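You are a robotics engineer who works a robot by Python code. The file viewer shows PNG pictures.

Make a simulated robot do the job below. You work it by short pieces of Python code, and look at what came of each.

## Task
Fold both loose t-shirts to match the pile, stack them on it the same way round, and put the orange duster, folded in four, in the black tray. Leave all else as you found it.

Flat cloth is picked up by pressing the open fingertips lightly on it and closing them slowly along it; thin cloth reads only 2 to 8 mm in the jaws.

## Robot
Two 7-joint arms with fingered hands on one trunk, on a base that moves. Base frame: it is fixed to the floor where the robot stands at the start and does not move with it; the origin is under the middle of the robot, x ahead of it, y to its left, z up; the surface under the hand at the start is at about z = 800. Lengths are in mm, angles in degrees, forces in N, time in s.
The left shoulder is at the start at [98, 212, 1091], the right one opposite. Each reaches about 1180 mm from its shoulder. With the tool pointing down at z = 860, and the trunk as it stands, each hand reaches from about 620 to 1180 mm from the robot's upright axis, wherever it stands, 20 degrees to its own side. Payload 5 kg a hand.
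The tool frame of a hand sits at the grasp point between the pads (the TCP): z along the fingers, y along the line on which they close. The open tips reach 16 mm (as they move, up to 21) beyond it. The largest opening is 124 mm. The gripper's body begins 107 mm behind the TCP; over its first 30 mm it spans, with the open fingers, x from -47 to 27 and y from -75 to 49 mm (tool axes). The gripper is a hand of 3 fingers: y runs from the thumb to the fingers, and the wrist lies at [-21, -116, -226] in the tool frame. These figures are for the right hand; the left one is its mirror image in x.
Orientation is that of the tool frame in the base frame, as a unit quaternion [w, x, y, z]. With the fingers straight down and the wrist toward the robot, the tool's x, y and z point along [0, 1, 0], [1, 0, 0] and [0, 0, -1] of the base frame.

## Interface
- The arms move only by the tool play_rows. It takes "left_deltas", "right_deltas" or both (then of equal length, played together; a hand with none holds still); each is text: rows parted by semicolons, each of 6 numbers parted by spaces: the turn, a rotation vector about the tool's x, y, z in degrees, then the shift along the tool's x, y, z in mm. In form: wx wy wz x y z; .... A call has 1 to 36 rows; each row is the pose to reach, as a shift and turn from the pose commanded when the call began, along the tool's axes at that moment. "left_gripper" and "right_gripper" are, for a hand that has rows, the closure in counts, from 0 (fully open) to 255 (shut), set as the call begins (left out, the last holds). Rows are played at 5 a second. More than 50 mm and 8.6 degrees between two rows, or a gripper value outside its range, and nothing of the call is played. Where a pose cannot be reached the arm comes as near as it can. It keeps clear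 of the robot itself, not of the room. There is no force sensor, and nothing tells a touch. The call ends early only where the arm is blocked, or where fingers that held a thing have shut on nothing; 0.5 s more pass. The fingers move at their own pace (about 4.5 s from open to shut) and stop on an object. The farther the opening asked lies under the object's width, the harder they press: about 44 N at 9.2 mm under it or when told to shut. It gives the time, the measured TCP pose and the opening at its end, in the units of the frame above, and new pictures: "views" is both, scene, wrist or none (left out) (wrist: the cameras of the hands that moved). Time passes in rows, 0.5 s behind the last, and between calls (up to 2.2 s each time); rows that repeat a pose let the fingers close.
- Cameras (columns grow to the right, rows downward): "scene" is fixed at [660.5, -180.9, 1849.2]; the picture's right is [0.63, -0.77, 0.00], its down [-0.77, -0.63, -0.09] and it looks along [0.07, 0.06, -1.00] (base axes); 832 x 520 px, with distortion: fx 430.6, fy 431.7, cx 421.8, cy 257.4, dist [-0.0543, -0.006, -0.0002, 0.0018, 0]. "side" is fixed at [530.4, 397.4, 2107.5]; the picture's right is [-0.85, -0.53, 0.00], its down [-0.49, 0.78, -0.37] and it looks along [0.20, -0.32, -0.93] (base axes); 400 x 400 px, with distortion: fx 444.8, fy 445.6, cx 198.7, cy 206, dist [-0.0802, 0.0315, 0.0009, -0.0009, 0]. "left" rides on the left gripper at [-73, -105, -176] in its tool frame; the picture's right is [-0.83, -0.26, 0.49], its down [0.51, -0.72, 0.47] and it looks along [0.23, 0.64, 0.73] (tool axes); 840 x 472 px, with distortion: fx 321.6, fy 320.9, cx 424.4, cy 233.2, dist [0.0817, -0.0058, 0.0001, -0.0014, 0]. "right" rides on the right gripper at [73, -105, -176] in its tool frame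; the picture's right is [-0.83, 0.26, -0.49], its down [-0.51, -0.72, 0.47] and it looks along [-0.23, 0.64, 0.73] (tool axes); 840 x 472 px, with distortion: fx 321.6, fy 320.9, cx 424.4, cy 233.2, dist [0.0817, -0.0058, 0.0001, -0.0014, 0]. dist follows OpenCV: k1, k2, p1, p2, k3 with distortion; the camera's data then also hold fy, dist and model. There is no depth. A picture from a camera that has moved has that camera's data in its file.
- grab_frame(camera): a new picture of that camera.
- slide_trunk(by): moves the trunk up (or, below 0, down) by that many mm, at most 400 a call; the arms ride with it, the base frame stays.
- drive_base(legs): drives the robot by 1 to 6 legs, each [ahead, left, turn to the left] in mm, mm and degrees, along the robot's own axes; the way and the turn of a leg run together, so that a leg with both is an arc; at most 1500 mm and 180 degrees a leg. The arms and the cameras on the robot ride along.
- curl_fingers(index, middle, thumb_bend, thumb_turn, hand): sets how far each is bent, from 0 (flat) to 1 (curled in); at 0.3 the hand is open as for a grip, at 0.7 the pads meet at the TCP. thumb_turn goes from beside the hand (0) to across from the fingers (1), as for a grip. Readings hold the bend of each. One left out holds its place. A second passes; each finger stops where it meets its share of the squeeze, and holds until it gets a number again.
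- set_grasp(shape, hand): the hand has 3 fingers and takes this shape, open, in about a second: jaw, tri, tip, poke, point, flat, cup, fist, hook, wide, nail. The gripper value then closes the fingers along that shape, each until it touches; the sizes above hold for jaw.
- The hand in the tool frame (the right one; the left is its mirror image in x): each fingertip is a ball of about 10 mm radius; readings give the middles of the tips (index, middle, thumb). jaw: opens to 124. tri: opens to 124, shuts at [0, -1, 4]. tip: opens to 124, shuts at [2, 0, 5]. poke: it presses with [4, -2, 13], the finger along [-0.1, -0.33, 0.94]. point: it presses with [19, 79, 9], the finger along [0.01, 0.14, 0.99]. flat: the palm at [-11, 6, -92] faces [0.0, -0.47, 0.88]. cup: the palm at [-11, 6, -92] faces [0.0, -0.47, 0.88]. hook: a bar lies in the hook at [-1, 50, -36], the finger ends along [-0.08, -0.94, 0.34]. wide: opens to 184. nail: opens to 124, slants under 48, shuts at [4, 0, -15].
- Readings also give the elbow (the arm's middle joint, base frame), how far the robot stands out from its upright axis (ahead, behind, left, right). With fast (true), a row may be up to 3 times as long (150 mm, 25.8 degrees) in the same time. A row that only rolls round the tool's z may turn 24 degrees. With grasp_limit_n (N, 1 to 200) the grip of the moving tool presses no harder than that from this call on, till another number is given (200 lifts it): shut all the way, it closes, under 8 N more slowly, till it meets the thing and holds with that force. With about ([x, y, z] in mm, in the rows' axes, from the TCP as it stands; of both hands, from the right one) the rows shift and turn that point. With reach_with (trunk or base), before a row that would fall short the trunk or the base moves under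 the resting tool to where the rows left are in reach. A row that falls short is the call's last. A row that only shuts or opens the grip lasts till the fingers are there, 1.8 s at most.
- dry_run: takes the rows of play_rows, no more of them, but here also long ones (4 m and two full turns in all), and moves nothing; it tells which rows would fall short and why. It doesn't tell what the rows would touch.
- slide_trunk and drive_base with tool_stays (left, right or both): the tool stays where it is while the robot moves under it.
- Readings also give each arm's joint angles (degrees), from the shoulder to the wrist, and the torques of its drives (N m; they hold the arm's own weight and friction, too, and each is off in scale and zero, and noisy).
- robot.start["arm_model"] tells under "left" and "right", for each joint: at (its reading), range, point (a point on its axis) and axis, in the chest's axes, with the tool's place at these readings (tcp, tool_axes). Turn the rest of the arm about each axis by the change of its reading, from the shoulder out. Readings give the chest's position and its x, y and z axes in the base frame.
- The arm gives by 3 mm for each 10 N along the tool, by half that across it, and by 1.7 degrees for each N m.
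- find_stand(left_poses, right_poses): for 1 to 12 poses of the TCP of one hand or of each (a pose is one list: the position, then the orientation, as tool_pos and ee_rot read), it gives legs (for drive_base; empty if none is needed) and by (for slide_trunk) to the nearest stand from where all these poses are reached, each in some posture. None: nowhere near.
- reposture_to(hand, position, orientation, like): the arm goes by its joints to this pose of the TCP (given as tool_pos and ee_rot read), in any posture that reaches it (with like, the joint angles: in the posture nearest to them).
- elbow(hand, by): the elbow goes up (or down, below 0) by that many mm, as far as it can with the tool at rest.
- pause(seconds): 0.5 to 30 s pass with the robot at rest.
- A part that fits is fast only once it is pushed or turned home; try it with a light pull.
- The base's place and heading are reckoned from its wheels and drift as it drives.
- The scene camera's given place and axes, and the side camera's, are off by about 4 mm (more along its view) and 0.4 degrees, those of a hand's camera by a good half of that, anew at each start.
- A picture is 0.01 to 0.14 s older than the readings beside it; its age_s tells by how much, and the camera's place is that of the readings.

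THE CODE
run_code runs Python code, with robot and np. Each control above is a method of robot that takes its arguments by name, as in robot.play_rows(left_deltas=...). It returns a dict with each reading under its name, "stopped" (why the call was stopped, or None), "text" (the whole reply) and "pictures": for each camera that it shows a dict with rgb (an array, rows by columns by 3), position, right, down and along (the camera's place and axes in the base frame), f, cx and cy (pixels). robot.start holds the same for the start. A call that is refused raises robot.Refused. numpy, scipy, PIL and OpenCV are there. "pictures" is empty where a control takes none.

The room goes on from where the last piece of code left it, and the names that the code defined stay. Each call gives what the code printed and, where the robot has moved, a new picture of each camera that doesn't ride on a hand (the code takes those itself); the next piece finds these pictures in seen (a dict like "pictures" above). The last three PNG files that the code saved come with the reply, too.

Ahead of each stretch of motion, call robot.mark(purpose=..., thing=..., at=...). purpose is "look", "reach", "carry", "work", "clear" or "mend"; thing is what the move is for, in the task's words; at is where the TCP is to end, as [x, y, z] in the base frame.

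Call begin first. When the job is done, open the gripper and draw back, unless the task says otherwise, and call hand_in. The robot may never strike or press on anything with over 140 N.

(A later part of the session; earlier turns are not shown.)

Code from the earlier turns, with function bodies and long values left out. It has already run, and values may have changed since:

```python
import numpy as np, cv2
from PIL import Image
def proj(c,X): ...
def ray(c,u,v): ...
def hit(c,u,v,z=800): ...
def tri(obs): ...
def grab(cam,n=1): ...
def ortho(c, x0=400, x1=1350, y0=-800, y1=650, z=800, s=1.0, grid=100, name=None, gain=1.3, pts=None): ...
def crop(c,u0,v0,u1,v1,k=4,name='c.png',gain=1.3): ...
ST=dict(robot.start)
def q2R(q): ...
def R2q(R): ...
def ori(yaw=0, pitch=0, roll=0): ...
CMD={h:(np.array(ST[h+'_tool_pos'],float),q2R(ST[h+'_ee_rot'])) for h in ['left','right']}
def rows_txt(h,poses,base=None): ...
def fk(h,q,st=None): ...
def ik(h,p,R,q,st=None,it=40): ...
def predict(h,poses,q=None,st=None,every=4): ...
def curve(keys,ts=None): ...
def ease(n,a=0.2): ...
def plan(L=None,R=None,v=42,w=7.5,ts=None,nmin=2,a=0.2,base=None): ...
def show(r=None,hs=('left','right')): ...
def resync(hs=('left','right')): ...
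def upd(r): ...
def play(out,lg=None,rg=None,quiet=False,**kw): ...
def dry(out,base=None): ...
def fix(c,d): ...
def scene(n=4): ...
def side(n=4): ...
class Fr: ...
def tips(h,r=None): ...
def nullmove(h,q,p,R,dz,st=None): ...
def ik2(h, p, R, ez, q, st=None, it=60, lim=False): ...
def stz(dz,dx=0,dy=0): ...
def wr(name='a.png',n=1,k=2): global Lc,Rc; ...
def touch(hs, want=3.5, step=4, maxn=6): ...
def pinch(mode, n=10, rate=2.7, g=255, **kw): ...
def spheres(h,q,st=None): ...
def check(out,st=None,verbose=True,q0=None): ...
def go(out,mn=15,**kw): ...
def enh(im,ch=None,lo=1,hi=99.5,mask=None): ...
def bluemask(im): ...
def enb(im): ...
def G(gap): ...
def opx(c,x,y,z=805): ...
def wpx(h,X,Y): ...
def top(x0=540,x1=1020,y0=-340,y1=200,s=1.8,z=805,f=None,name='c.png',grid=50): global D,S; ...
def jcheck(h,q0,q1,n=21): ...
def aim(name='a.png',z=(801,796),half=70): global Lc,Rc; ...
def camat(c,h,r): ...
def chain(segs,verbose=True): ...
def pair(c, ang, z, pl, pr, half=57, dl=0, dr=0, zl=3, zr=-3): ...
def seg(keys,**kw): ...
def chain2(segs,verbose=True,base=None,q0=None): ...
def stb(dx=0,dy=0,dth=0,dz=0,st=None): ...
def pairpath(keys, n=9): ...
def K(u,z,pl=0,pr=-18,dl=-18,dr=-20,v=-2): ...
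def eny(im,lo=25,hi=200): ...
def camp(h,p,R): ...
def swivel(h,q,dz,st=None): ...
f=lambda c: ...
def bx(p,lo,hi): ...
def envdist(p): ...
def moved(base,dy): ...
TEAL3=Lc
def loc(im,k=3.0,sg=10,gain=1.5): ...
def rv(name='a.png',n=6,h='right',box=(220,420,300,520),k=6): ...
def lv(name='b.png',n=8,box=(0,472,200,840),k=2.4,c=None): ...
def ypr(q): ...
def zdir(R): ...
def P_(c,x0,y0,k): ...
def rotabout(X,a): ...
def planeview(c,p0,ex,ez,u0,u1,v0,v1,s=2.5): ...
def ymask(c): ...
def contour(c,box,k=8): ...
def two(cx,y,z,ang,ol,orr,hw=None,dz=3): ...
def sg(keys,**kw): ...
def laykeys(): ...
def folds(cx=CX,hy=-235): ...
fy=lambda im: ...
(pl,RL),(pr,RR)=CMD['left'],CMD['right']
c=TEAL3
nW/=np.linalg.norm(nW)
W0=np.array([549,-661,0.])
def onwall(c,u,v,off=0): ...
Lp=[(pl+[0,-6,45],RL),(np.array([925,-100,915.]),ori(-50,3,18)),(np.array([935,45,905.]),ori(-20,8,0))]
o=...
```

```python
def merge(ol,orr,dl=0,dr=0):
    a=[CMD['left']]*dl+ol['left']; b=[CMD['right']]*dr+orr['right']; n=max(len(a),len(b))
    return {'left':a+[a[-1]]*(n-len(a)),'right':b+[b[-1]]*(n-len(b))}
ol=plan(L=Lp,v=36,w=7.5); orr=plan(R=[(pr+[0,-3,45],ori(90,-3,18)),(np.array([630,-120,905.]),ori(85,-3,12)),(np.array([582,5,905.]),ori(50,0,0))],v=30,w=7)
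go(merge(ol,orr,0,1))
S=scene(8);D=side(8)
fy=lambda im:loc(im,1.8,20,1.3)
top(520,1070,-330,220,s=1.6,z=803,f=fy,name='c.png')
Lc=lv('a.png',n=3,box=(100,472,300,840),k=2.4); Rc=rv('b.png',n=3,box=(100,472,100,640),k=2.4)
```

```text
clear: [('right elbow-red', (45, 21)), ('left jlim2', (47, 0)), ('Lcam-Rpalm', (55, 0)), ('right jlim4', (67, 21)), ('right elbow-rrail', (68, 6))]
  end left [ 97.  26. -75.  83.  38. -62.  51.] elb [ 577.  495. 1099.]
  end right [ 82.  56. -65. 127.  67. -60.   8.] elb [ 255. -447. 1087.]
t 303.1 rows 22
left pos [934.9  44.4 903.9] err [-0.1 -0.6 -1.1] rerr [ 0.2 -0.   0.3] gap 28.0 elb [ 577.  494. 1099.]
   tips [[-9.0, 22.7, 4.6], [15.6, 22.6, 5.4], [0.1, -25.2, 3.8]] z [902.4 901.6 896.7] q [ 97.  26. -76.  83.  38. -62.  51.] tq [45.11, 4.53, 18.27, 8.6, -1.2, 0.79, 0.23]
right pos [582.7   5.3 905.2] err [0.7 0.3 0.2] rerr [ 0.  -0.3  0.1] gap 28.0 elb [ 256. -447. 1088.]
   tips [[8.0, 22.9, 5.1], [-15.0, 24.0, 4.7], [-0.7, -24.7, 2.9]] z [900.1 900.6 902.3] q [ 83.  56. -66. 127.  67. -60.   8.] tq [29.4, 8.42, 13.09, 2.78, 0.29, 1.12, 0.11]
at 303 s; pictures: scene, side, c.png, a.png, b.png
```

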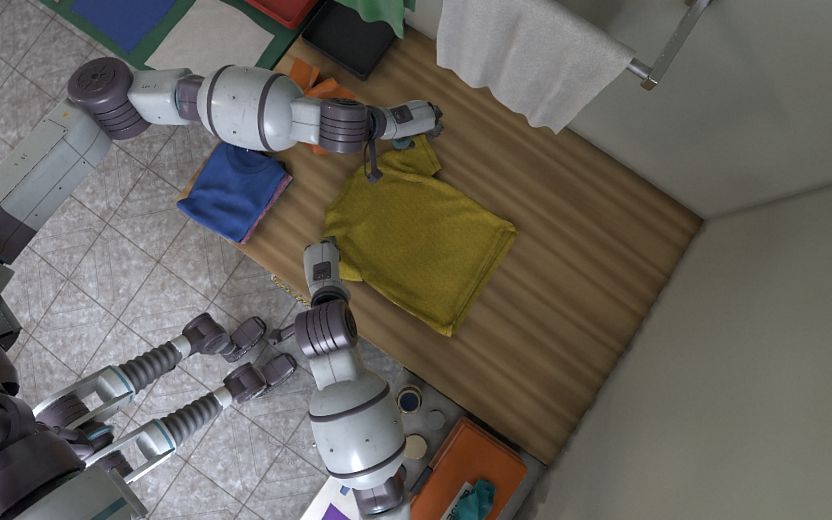

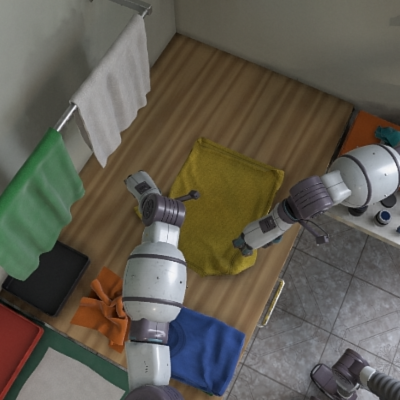

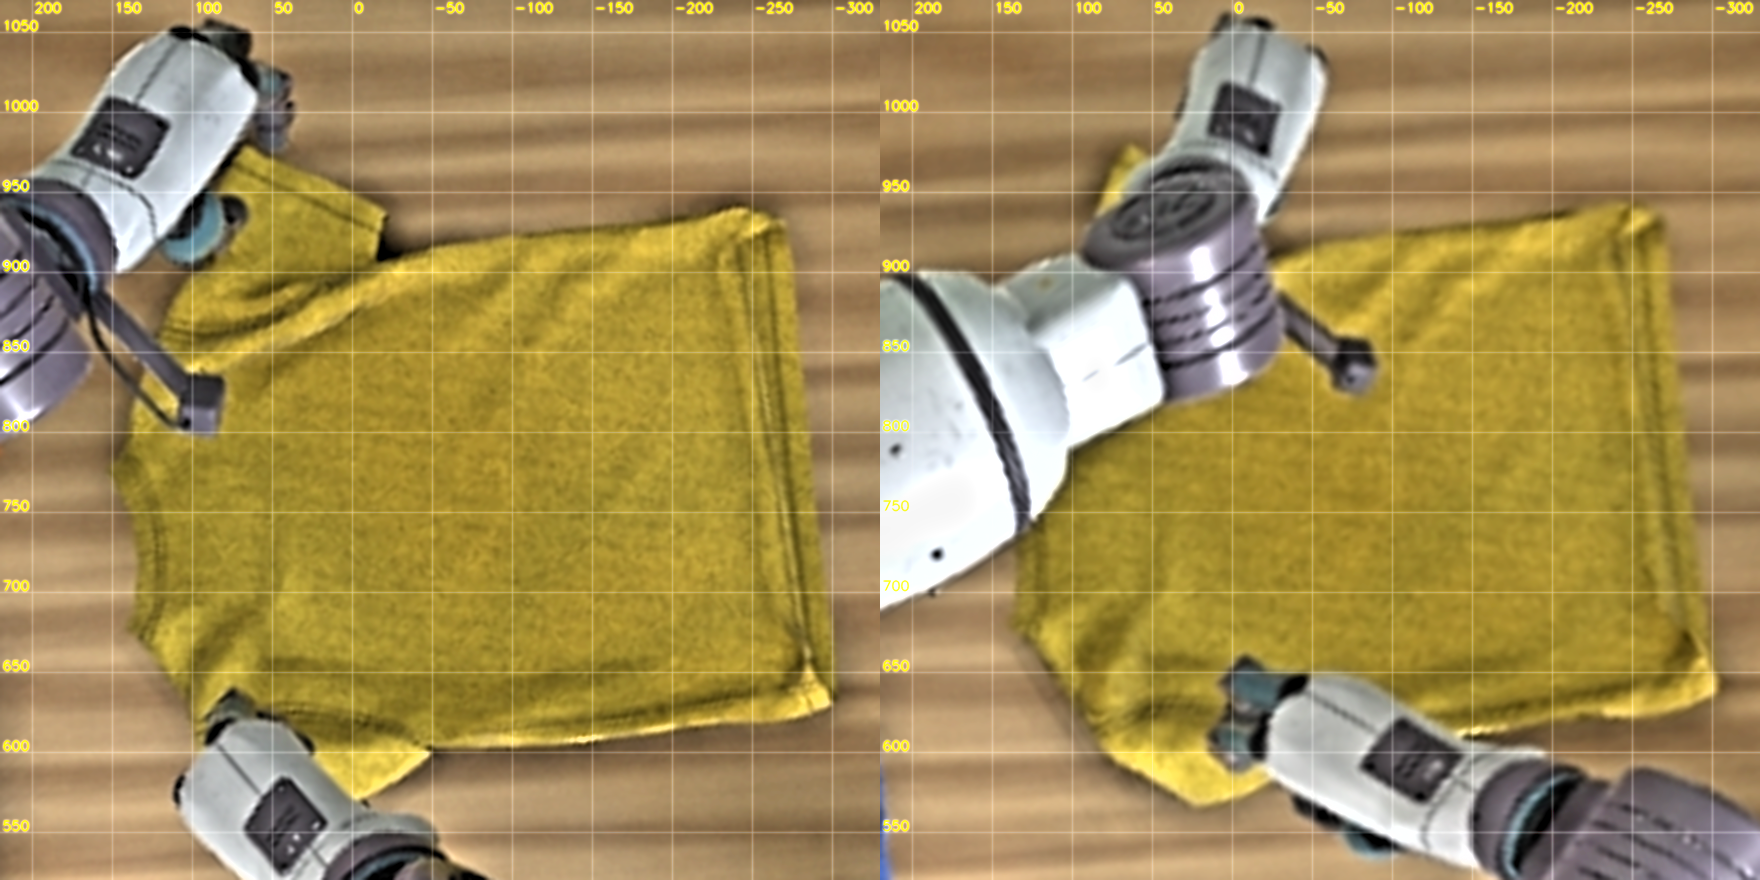

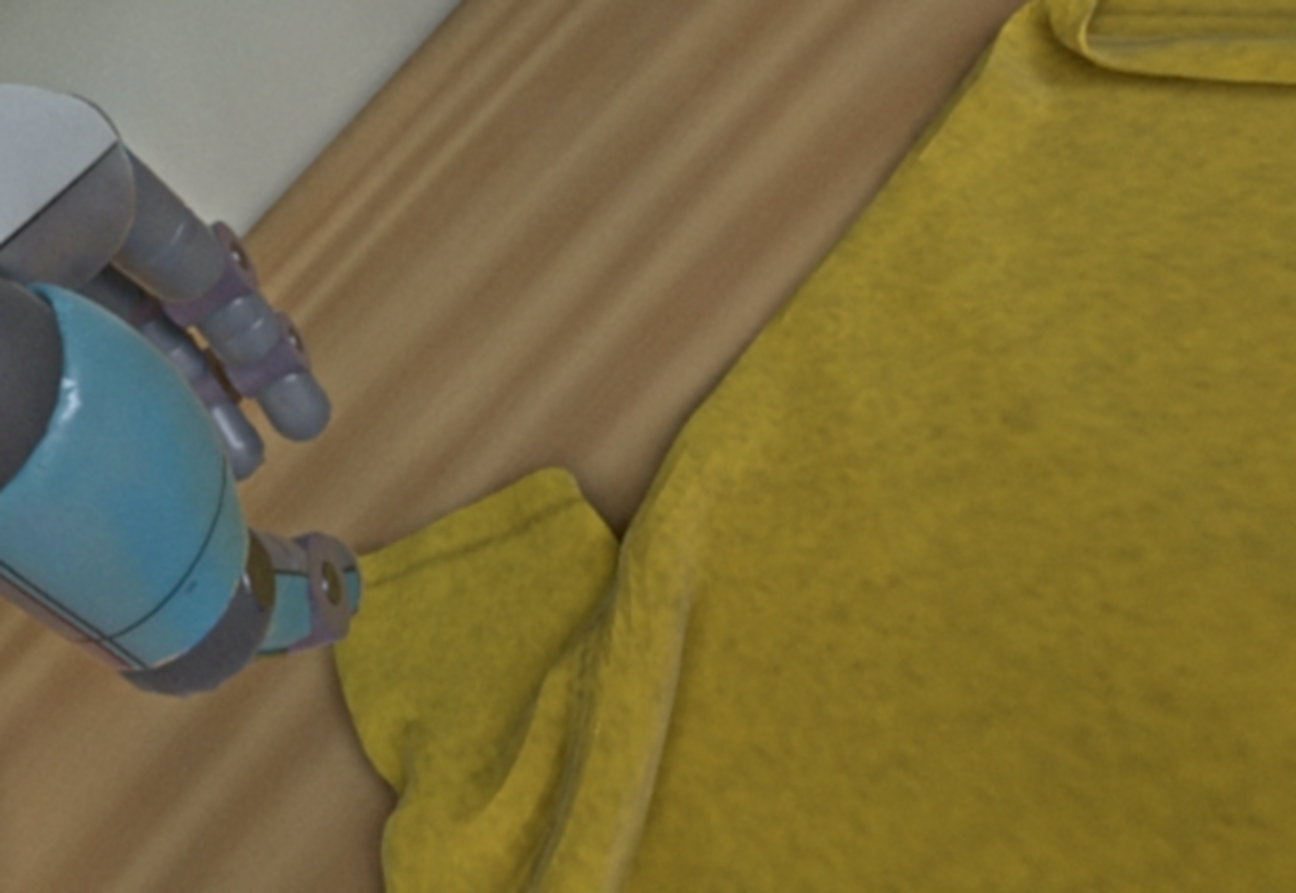

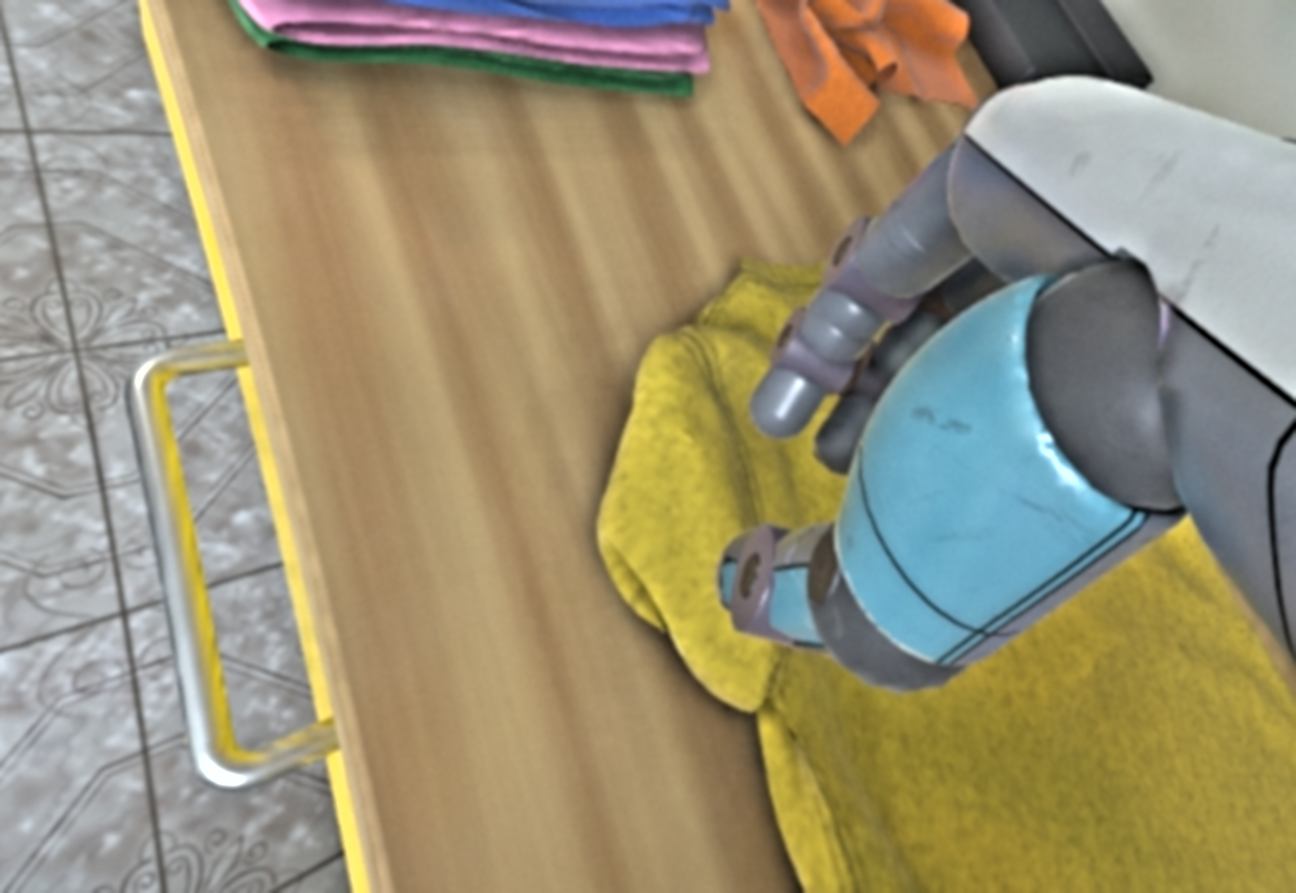

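```python
o=plan(L=[(np.array([940,51,842.]),ori(-25,1.5))],R=[(np.array([584,10,852.]),ori(32,0))],v=24,w=7); go(o,rg=G(36))
def aim(name='a.png',z=(803,805),half=80):
    global Lc,Rc
    Lc=grab('left',4);Rc=grab('right',4); ims=[]
    for h,c,zz in (('left',Lc,z[0]),('right',Rc,z[1])):
        p=np.round(np.array(ST[h+'_tool_pos'])/10)*10
        ims.append(loc(ortho(c,p[0]-half,p[0]+half,p[1]-half,p[1]+half,z=zz,s=400/half,grid=20,pts=tips(h),gain=1),1.2,20,1.25))
    Image.fromarray(np.hstack(ims)).save(name)
aim(); rv('b.png',box=(200,420,280,520),k=5)
```

```text
clear: [('right elbow-red', (46, 0)), ('right elbow-teal', (55, 2)), ('right jlim4', (60, 2)), ('left palm-towelW', (71, 0)), ('right elbow-toolbox', (82, 2))]
  end left [ 96.  24. -77.  75.  47. -57.  40.] elb [ 577.  478. 1086.]
  end right [ 76.  54. -67. 129.  47. -63.  32.] elb [ 248. -435. 1051.]
t 304.1 rows 3
left pos [940.4  50.5 841.7] err [ 0.4 -0.5 -0.3] rerr [ 0.1 -0.1  0. ] gap 28.0 elb [ 577.  478. 1087.]
   tips [[-9.0, 22.7, 4.6], [15.6, 22.6, 5.4], [0.1, -25.2, 3.8]] z [837.7 836.8 837.3] q [ 96.  24. -77.  75.  47. -57.  40.] tq [45.28, 3.21, 17.25, 8.38, -0.68, 0.93, 0.15]
right pos [585.4  10.7 852.2] err [1.4 0.7 0.2] rerr [-0.1  0.3  0.2] gap 35.3 elb [ 248. -434. 1049.]
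   tips [[8.7, 27.5, 5.0], [-15.6, 28.0, 5.7], [-0.1, -27.0, 3.2]] z [847.3 846.5 849. ] q [ 76.  54. -66. 129.  47. -63.  32.] tq [27.52, 9.0, 12.04, 5.16, -0.31, 1.08, 0.04]
at 304 s; pictures: scene, side, a.png, b.png
```

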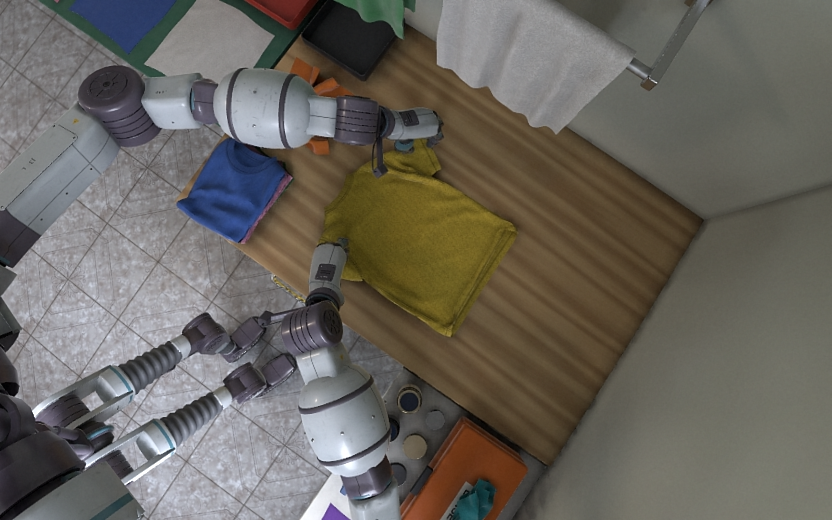

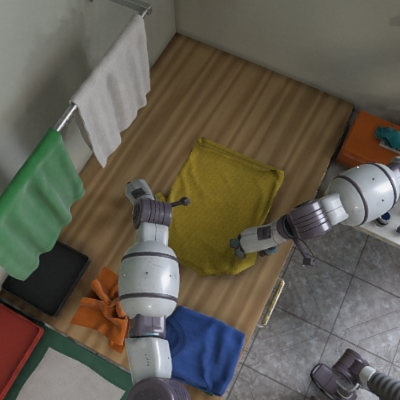

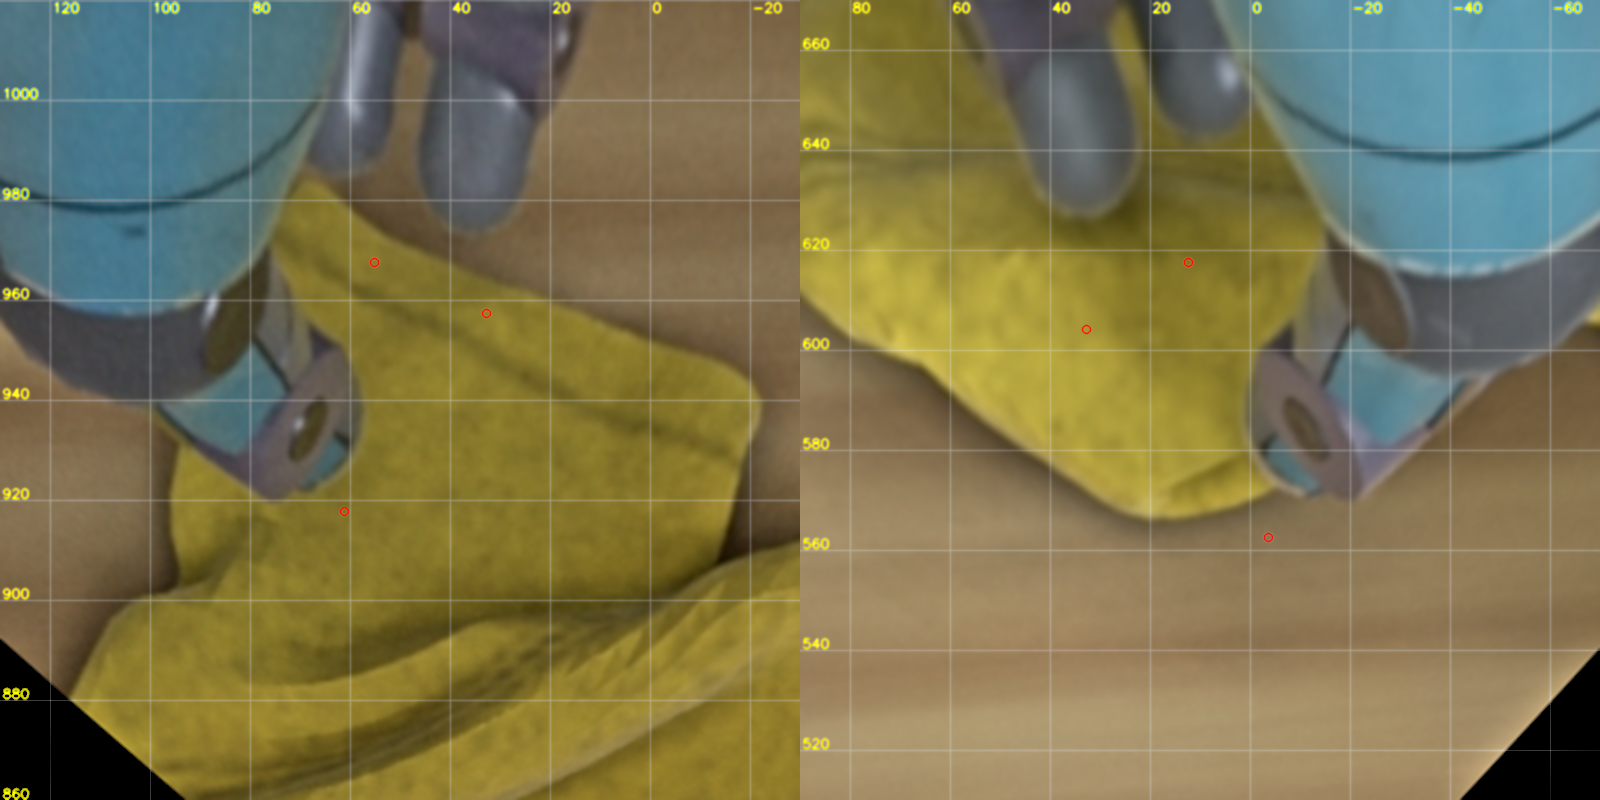

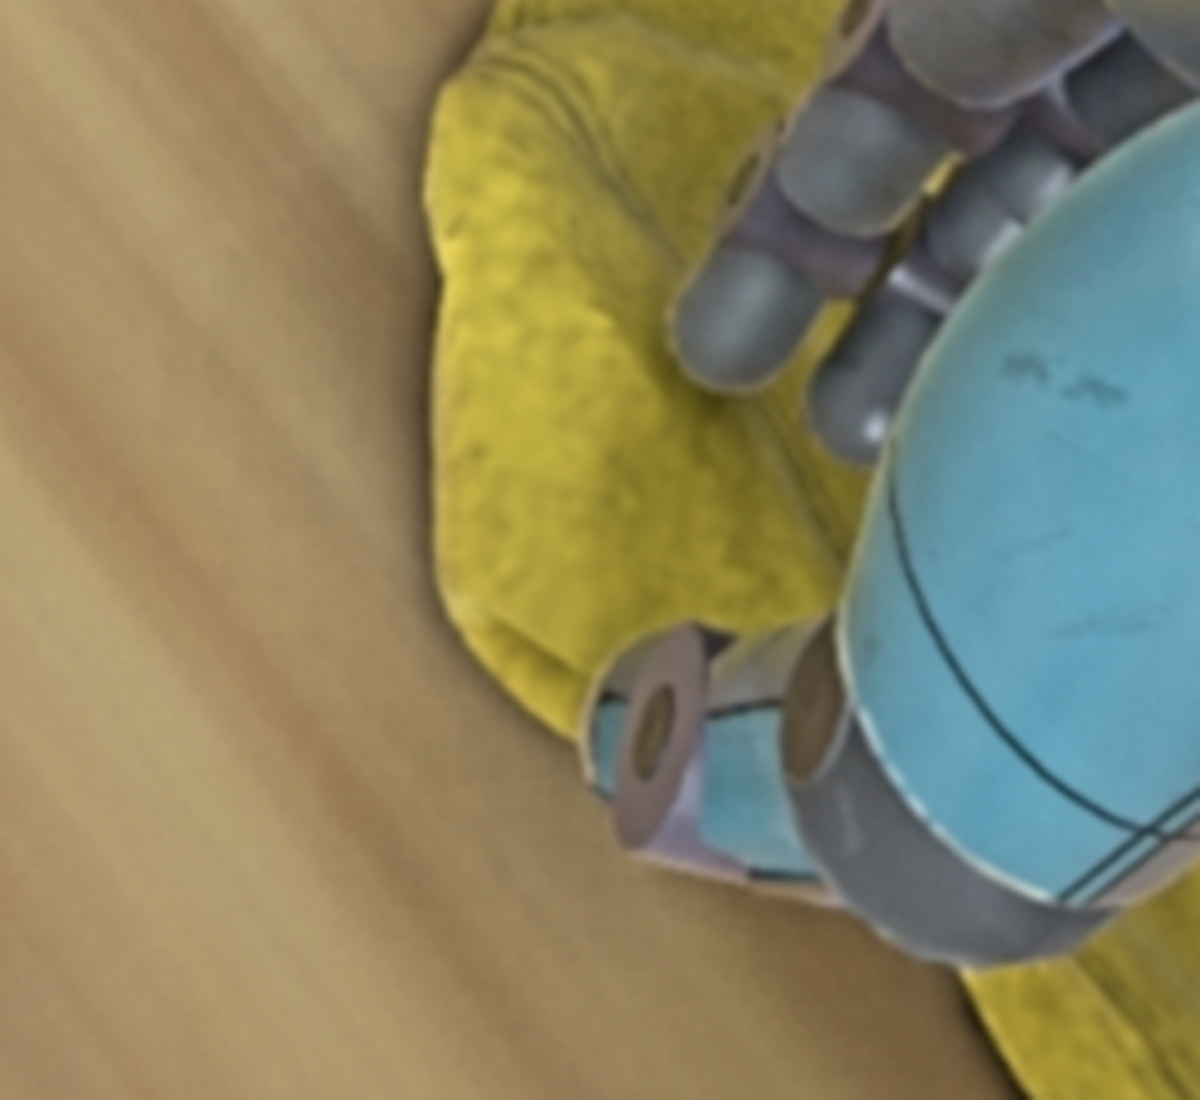

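```python
o=plan(L=[(np.array([940.5,50.5,817.5]),ori(-25,1.5))],R=[(np.array([581,11,818.]),ori(32,0))],v=12); go(o)
touch(['left'],want=3.0,step=3)
pinch({'left':-1,'right':1},n=8)
robot.mark(purpose='work',thing='sleeves of the yellow t-shirt',at=[1010,50,850])
(pl,RL),(pr,RR)=CMD['left'],CMD['right']
o=plan(L=[(pl+[8,-2,32],RL)],R=[(pr+[-6,0,40],RR)],v=15); go(o)
wr('a.png',n=3)
```

```text
clear: [('right elbow-teal', (45, 3)), ('right elbow-red', (58, 0)), ('right jlim4', (61, 0)), ('right elbow-toolbox', (68, 3)), ('left palm-table', (85, 3))]
  end left [ 95.  23. -78.  73.  46. -55.  41.] elb [ 574.  474. 1076.]
  end right [ 73.  54. -68. 127.  43. -61.  31.] elb [ 240. -431. 1036.]
t 305.3 rows 4
left pos [940.2  49.8 818.6] err [-0.3 -0.7  1.1] rerr [ 0.  -0.   0.1] gap 28.0 elb [ 573.  474. 1075.]
   tips [[-9.0, 22.7, 4.6], [15.6, 22.6, 5.4], [0.5, -25.1, 2.2]] z [814.6 813.8 815.7] q [ 94.  23. -77.  73.  46. -56.  40.] tq [43.67, 5.06, 16.07, 7.93, -0.85, 0.72, 0.19]
right pos [582.2  11.6 818.3] err [1.2 0.6 0.3] rerr [-0.1  0.2  0.2] gap 35.3 elb [ 241. -431. 1038.]
   tips [[8.7, 27.5, 5.0], [-15.6, 28.0, 5.7], [-0.1, -27.0, 3.2]] z [813.4 812.6 815. ] q [ 73.  54. -68. 127.  43. -60.  32.] tq [26.54, 9.36, 12.73, 4.42, -0.1, 1.03, -0.02]
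{'left': (818.0, np.float64(3.5))}
t 308.0 rows 8
left pos [928.5  54.9 817.5] err [-0.5 -0.9  3. ] rerr [-0.  -0.2  0.1] gap 0.0 elb [ 570.  484. 1072.]
   tips [[-9.6, 6.7, 5.2], [15.9, 1.4, 4.4], [1.0, -11.4, 4.0]] z [812.5 813.1 813.2] q [ 94.  24. -77.  76.  45. -56.  42.] tq [39.01, 4.98, 14.09, 7.4, -0.81, 0.31, 0.06]
right pos [595.8  20.  818.5] err [1.1 0.4 0.5] rerr [-0.1  0.2  0.2] gap 0.0 elb [ 254. -422. 1032.]
   tips [[8.0, 8.4, 5.3], [-16.5, 4.8, 6.6], [0.5, -11.5, 5.2]] z [813.3 811.9 813.3] q [ 74.  52. -68. 126.  44. -61.  31.] tq [28.6, 9.13, 12.43, 5.46, -0.15, 0.85, 0.12]
clear: [('right elbow-teal', (50, 0)), ('right jlim4', (61, 2)), ('right elbow-red', (68, 2)), ('right elbow-toolbox', (69, 0)), ('left palm-towelW', (84, 2))]
  end left [ 96.  24. -77.  76.  47. -58.  40.] elb [ 575.  482. 1086.]
  end right [ 77.  53. -67. 129.  47. -64.  32.] elb [ 258. -428. 1049.]
t 309.5 rows 3
left pos [937.   53.8 845.8] err [-0.  -0.  -0.7] rerr [ 0. -0.  0.] gap 0.0 elb [ 576.  483. 1087.]
   tips [[-9.6, 6.7, 5.2], [15.9, 1.4, 4.4], [0.0, -9.9, 3.1]] z [840.8 841.4 842.4] q [ 96.  24. -77.  76.  47. -58.  41.] tq [45.9, 4.2, 18.07, 7.67, -0.8, 0.97, 0.06]
right pos [590.1  19.6 857.5] err [ 1.4  0.  -0.5] rerr [-0.2  0.3  0.2] gap 0.0 elb [ 258. -428. 1046.]
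   tips [[8.9, 6.6, 5.9], [-15.3, 1.3, 5.4], [0.2, -8.5, 4.0]] z [851.7 852.  853.5] q [ 76.  53. -66. 129.  47. -64.  32.] tq [29.19, 7.51, 12.21, 4.55, -0.07, 0.88, 0.08]
at 310 s; pictures: scene, side, a.png
```

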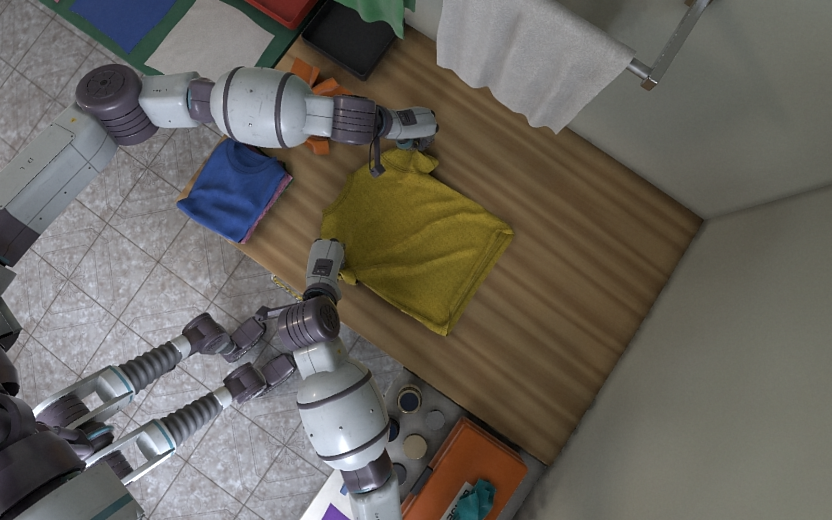

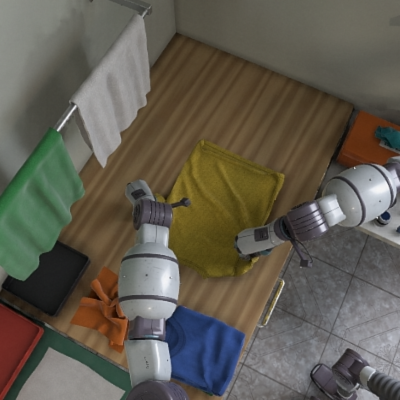

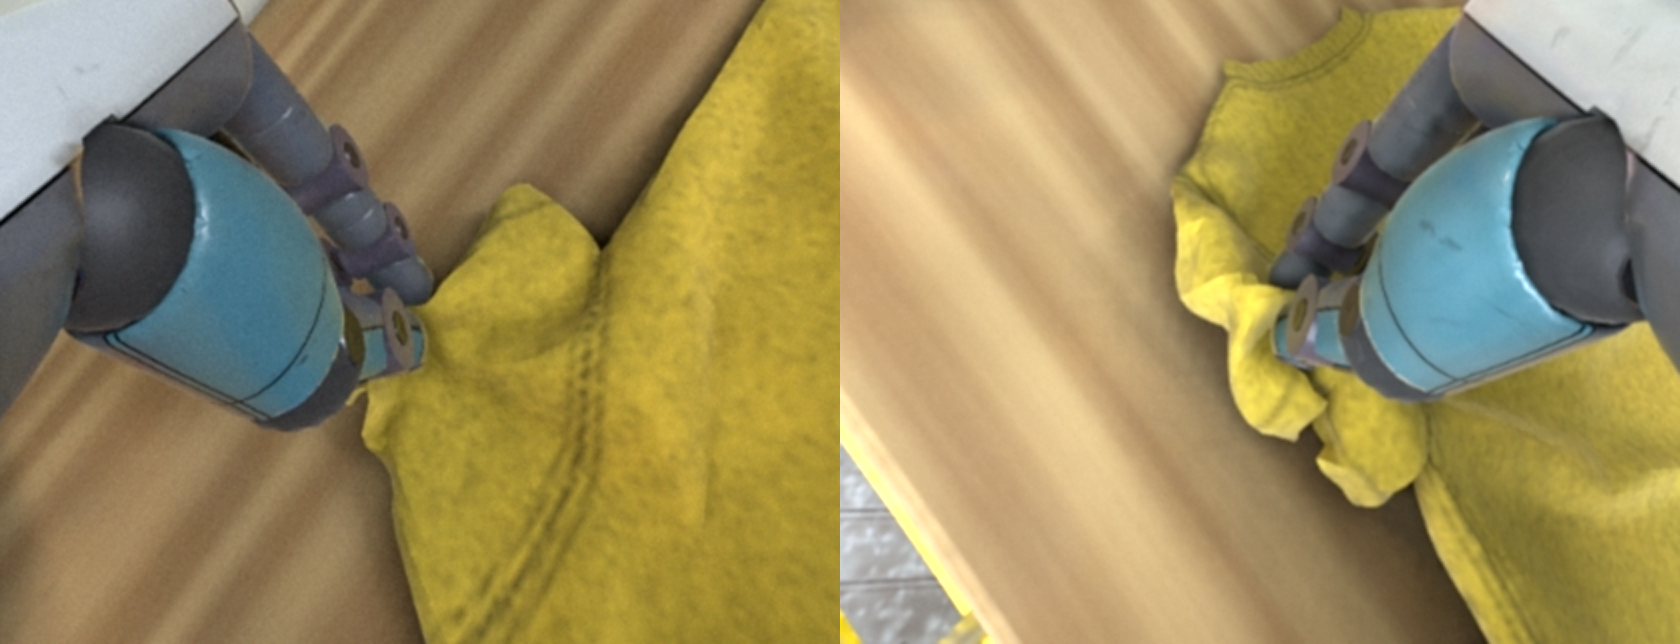

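```python
top(520,1070,-330,220,s=1.6,z=803,f=fy,name='c.png')
rv('b.png',box=(150,472,260,560),k=4)
Lc=lv('a.png',n=3,box=(150,472,300,840),k=2.4)
```

```text
at 310 s; pictures: c.png, b.png, a.png
```

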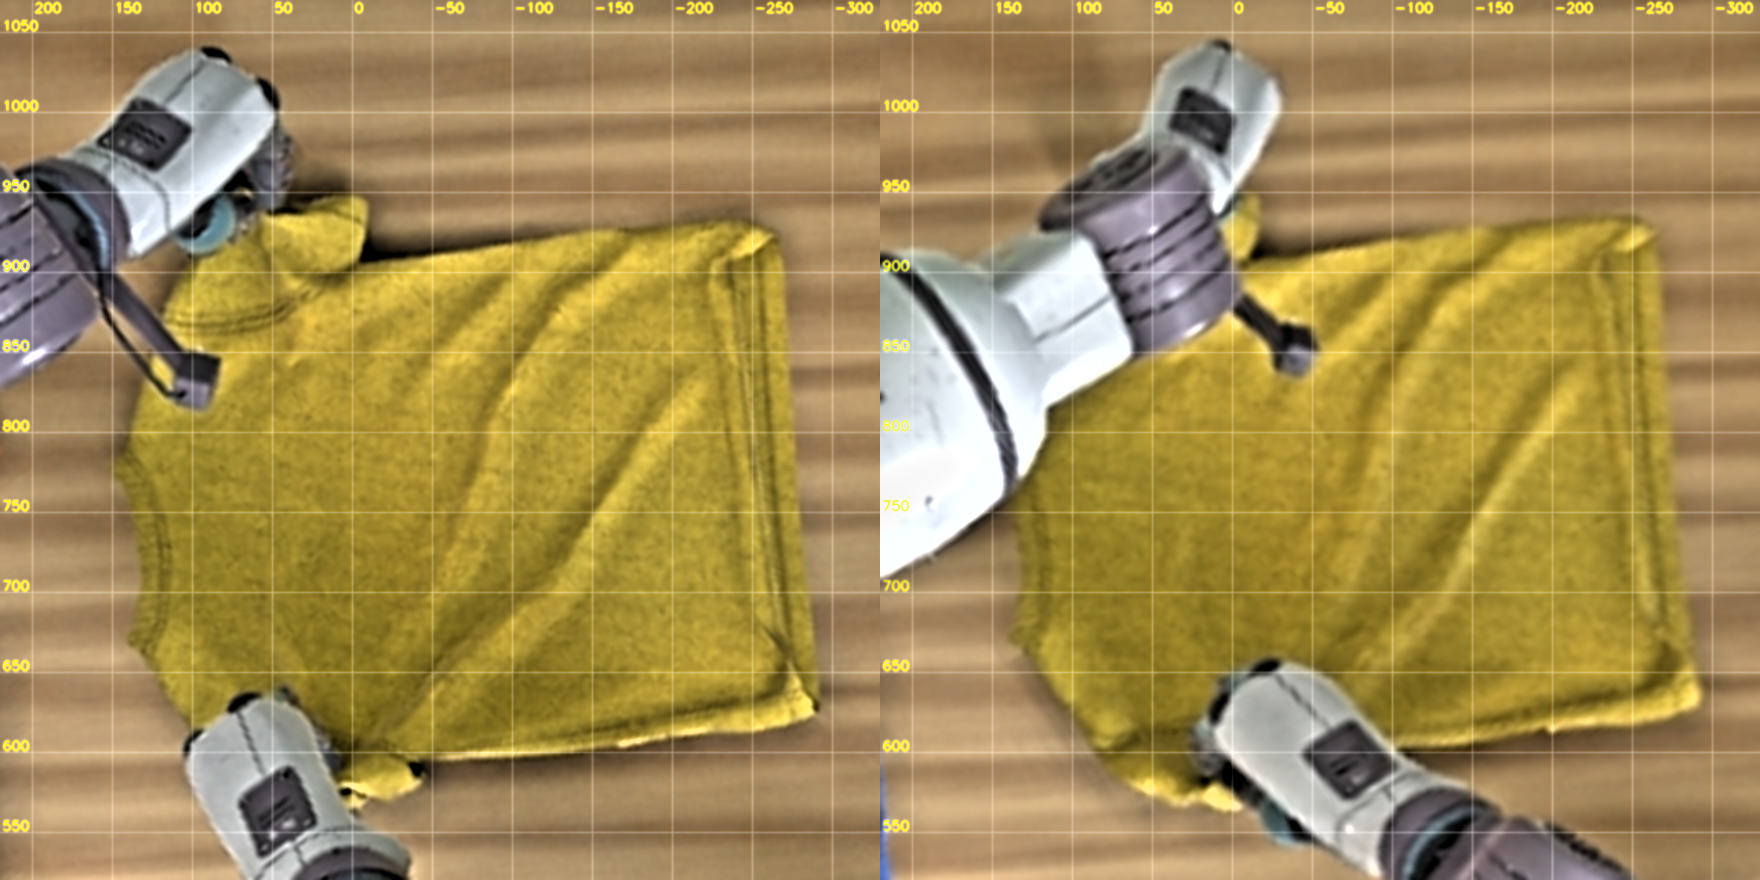

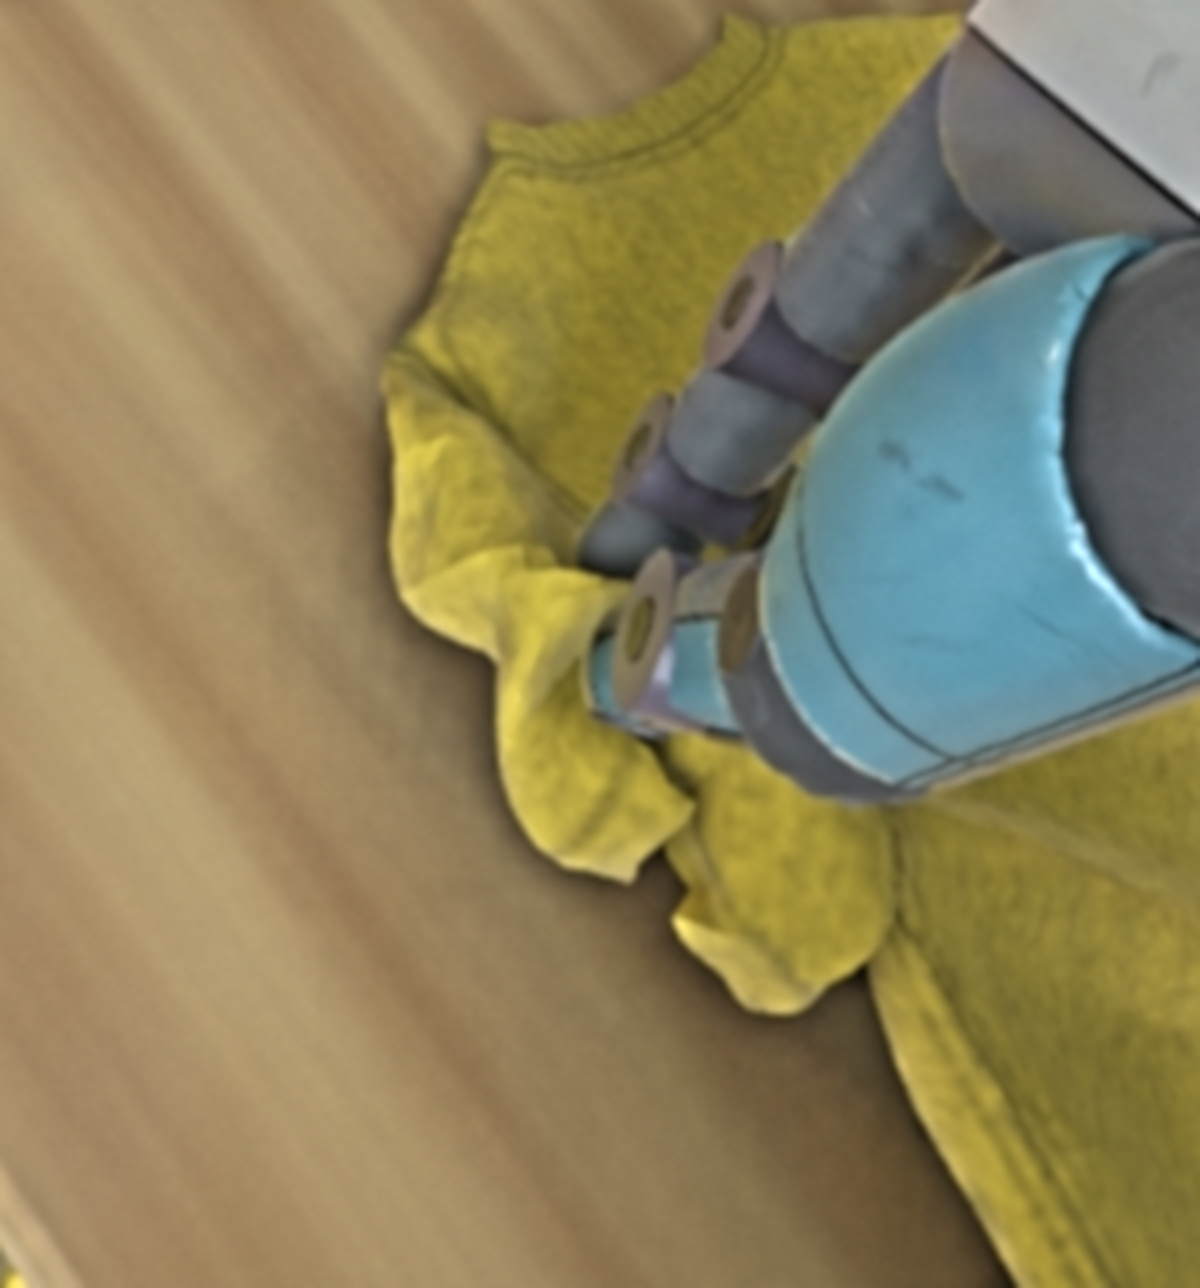

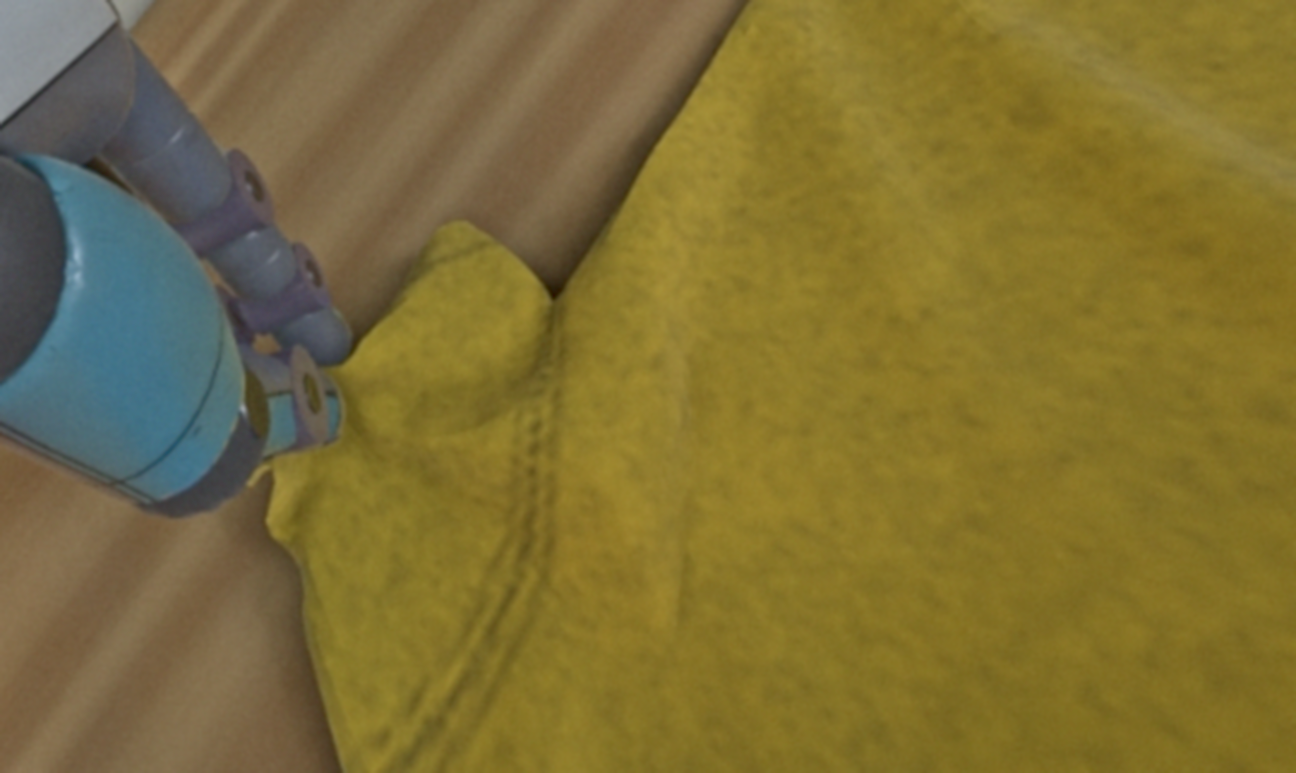

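```python
(pl,RL),(pr,RR)=CMD['left'],CMD['right']
o=plan(L=[(pl+[22,12,0],RL),(pl+[58,26,-14],RL)],R=[(pr+[12,14,-8],RR),(pr+[46,36,-38],ori(28,-4))],v=12); go(o)
(pr,RR)=CMD['right']
play({'right':[(pr+np.array([-6,-3,0])*min(1,(i+1)/6),RR) for i in range(7)]},rg=G(38),quiet=True)
(pr,RR)=CMD['right']
robot.mark(purpose='reach',thing='far hem corner of the yellow t-shirt',at=[915,-215,815])
o=plan(R=[(pr+[0,-4,45],RR),(np.array([760,-110,900.]),ori(15,0)),(np.array([890,-235,880.]),ori(0,0))],v=36,w=7); go(o,rg=G(22))
top(480,1070,-330,220,s=1.6,z=803,f=fy,name='c.png')
Rc=rv('b.png',box=(150,472,160,560),k=3)
```

```text
clear: [('left wrist-towelG', (50, 7)), ('left palm-towelG', (50, 7)), ('right elbow-toolbox', (54, 7)), ('right elbow-teal', (54, 1)), ('left palm-towelW', (61, 5))]
  end left [ 97.  22. -76.  64.  52. -53.  31.] elb [ 582.  463. 1091.]
  end right [ 78.  43. -69. 120.  44. -69.  35.] elb [ 313. -378. 1015.]
t 312.0 rows 8
left pos [995.1  79.2 831.8] err [ 0.1 -0.6 -0.7] rerr [-0.  -0.2  0.2] gap 0.0 elb [ 581.  462. 1088.]
   tips [[-9.6, 6.7, 5.2], [15.9, 1.4, 4.4], [0.0, -9.9, 3.1]] z [826.8 827.4 828.4] q [ 96.  22. -76.  64.  52. -53.  31.] tq [47.3, 5.33, 15.99, 8.4, -0.85, 1.14, 0.23]
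right pos [636.1  55.5 819.5] err [ 1.4 -0.1 -0.5] rerr [ 0.  -0.   0.1] gap 0.0 elb [ 314. -378. 1016.]
   tips [[8.9, 6.6, 5.9], [-15.3, 1.3, 5.4], [0.2, -8.5, 4.0]] z [813.2 814.  816.1] q [ 78.  43. -69. 120.  44. -69.  35.] tq [32.31, 4.96, 13.05, 5.35, -0.3, 0.9, 0.17]
clear: [('right elbow-toolbox', (58, 0)), ('right elbow-teal', (69, 0)), ('right elbow-shelf', (76, 0)), ('right jlim4', (85, 3)), ('right elbow-red', (90, 9))]
  end right [ 88.  43. -60.  80.  54. -61.  24.] elb [ 351. -385. 1078.]
t 318.1 rows 19
right pos [ 890.8 -236.1  879.6] err [ 0.8 -1.1 -0.4] rerr [-0.2  0.3 -0.2] gap 20.6 elb [ 350. -385. 1079.]
   tips [[7.7, 19.8, 4.8], [-16.2, 20.1, 4.7], [0.1, -22.3, 3.5]] z [874.9 874.9 876. ] q [ 88.  43. -60.  79.  54. -60.  24.] tq [44.05, 7.01, 13.97, 4.55, -0.13, 1.16, 0.13]
at 318 s; pictures: scene, side, c.png, b.png
```

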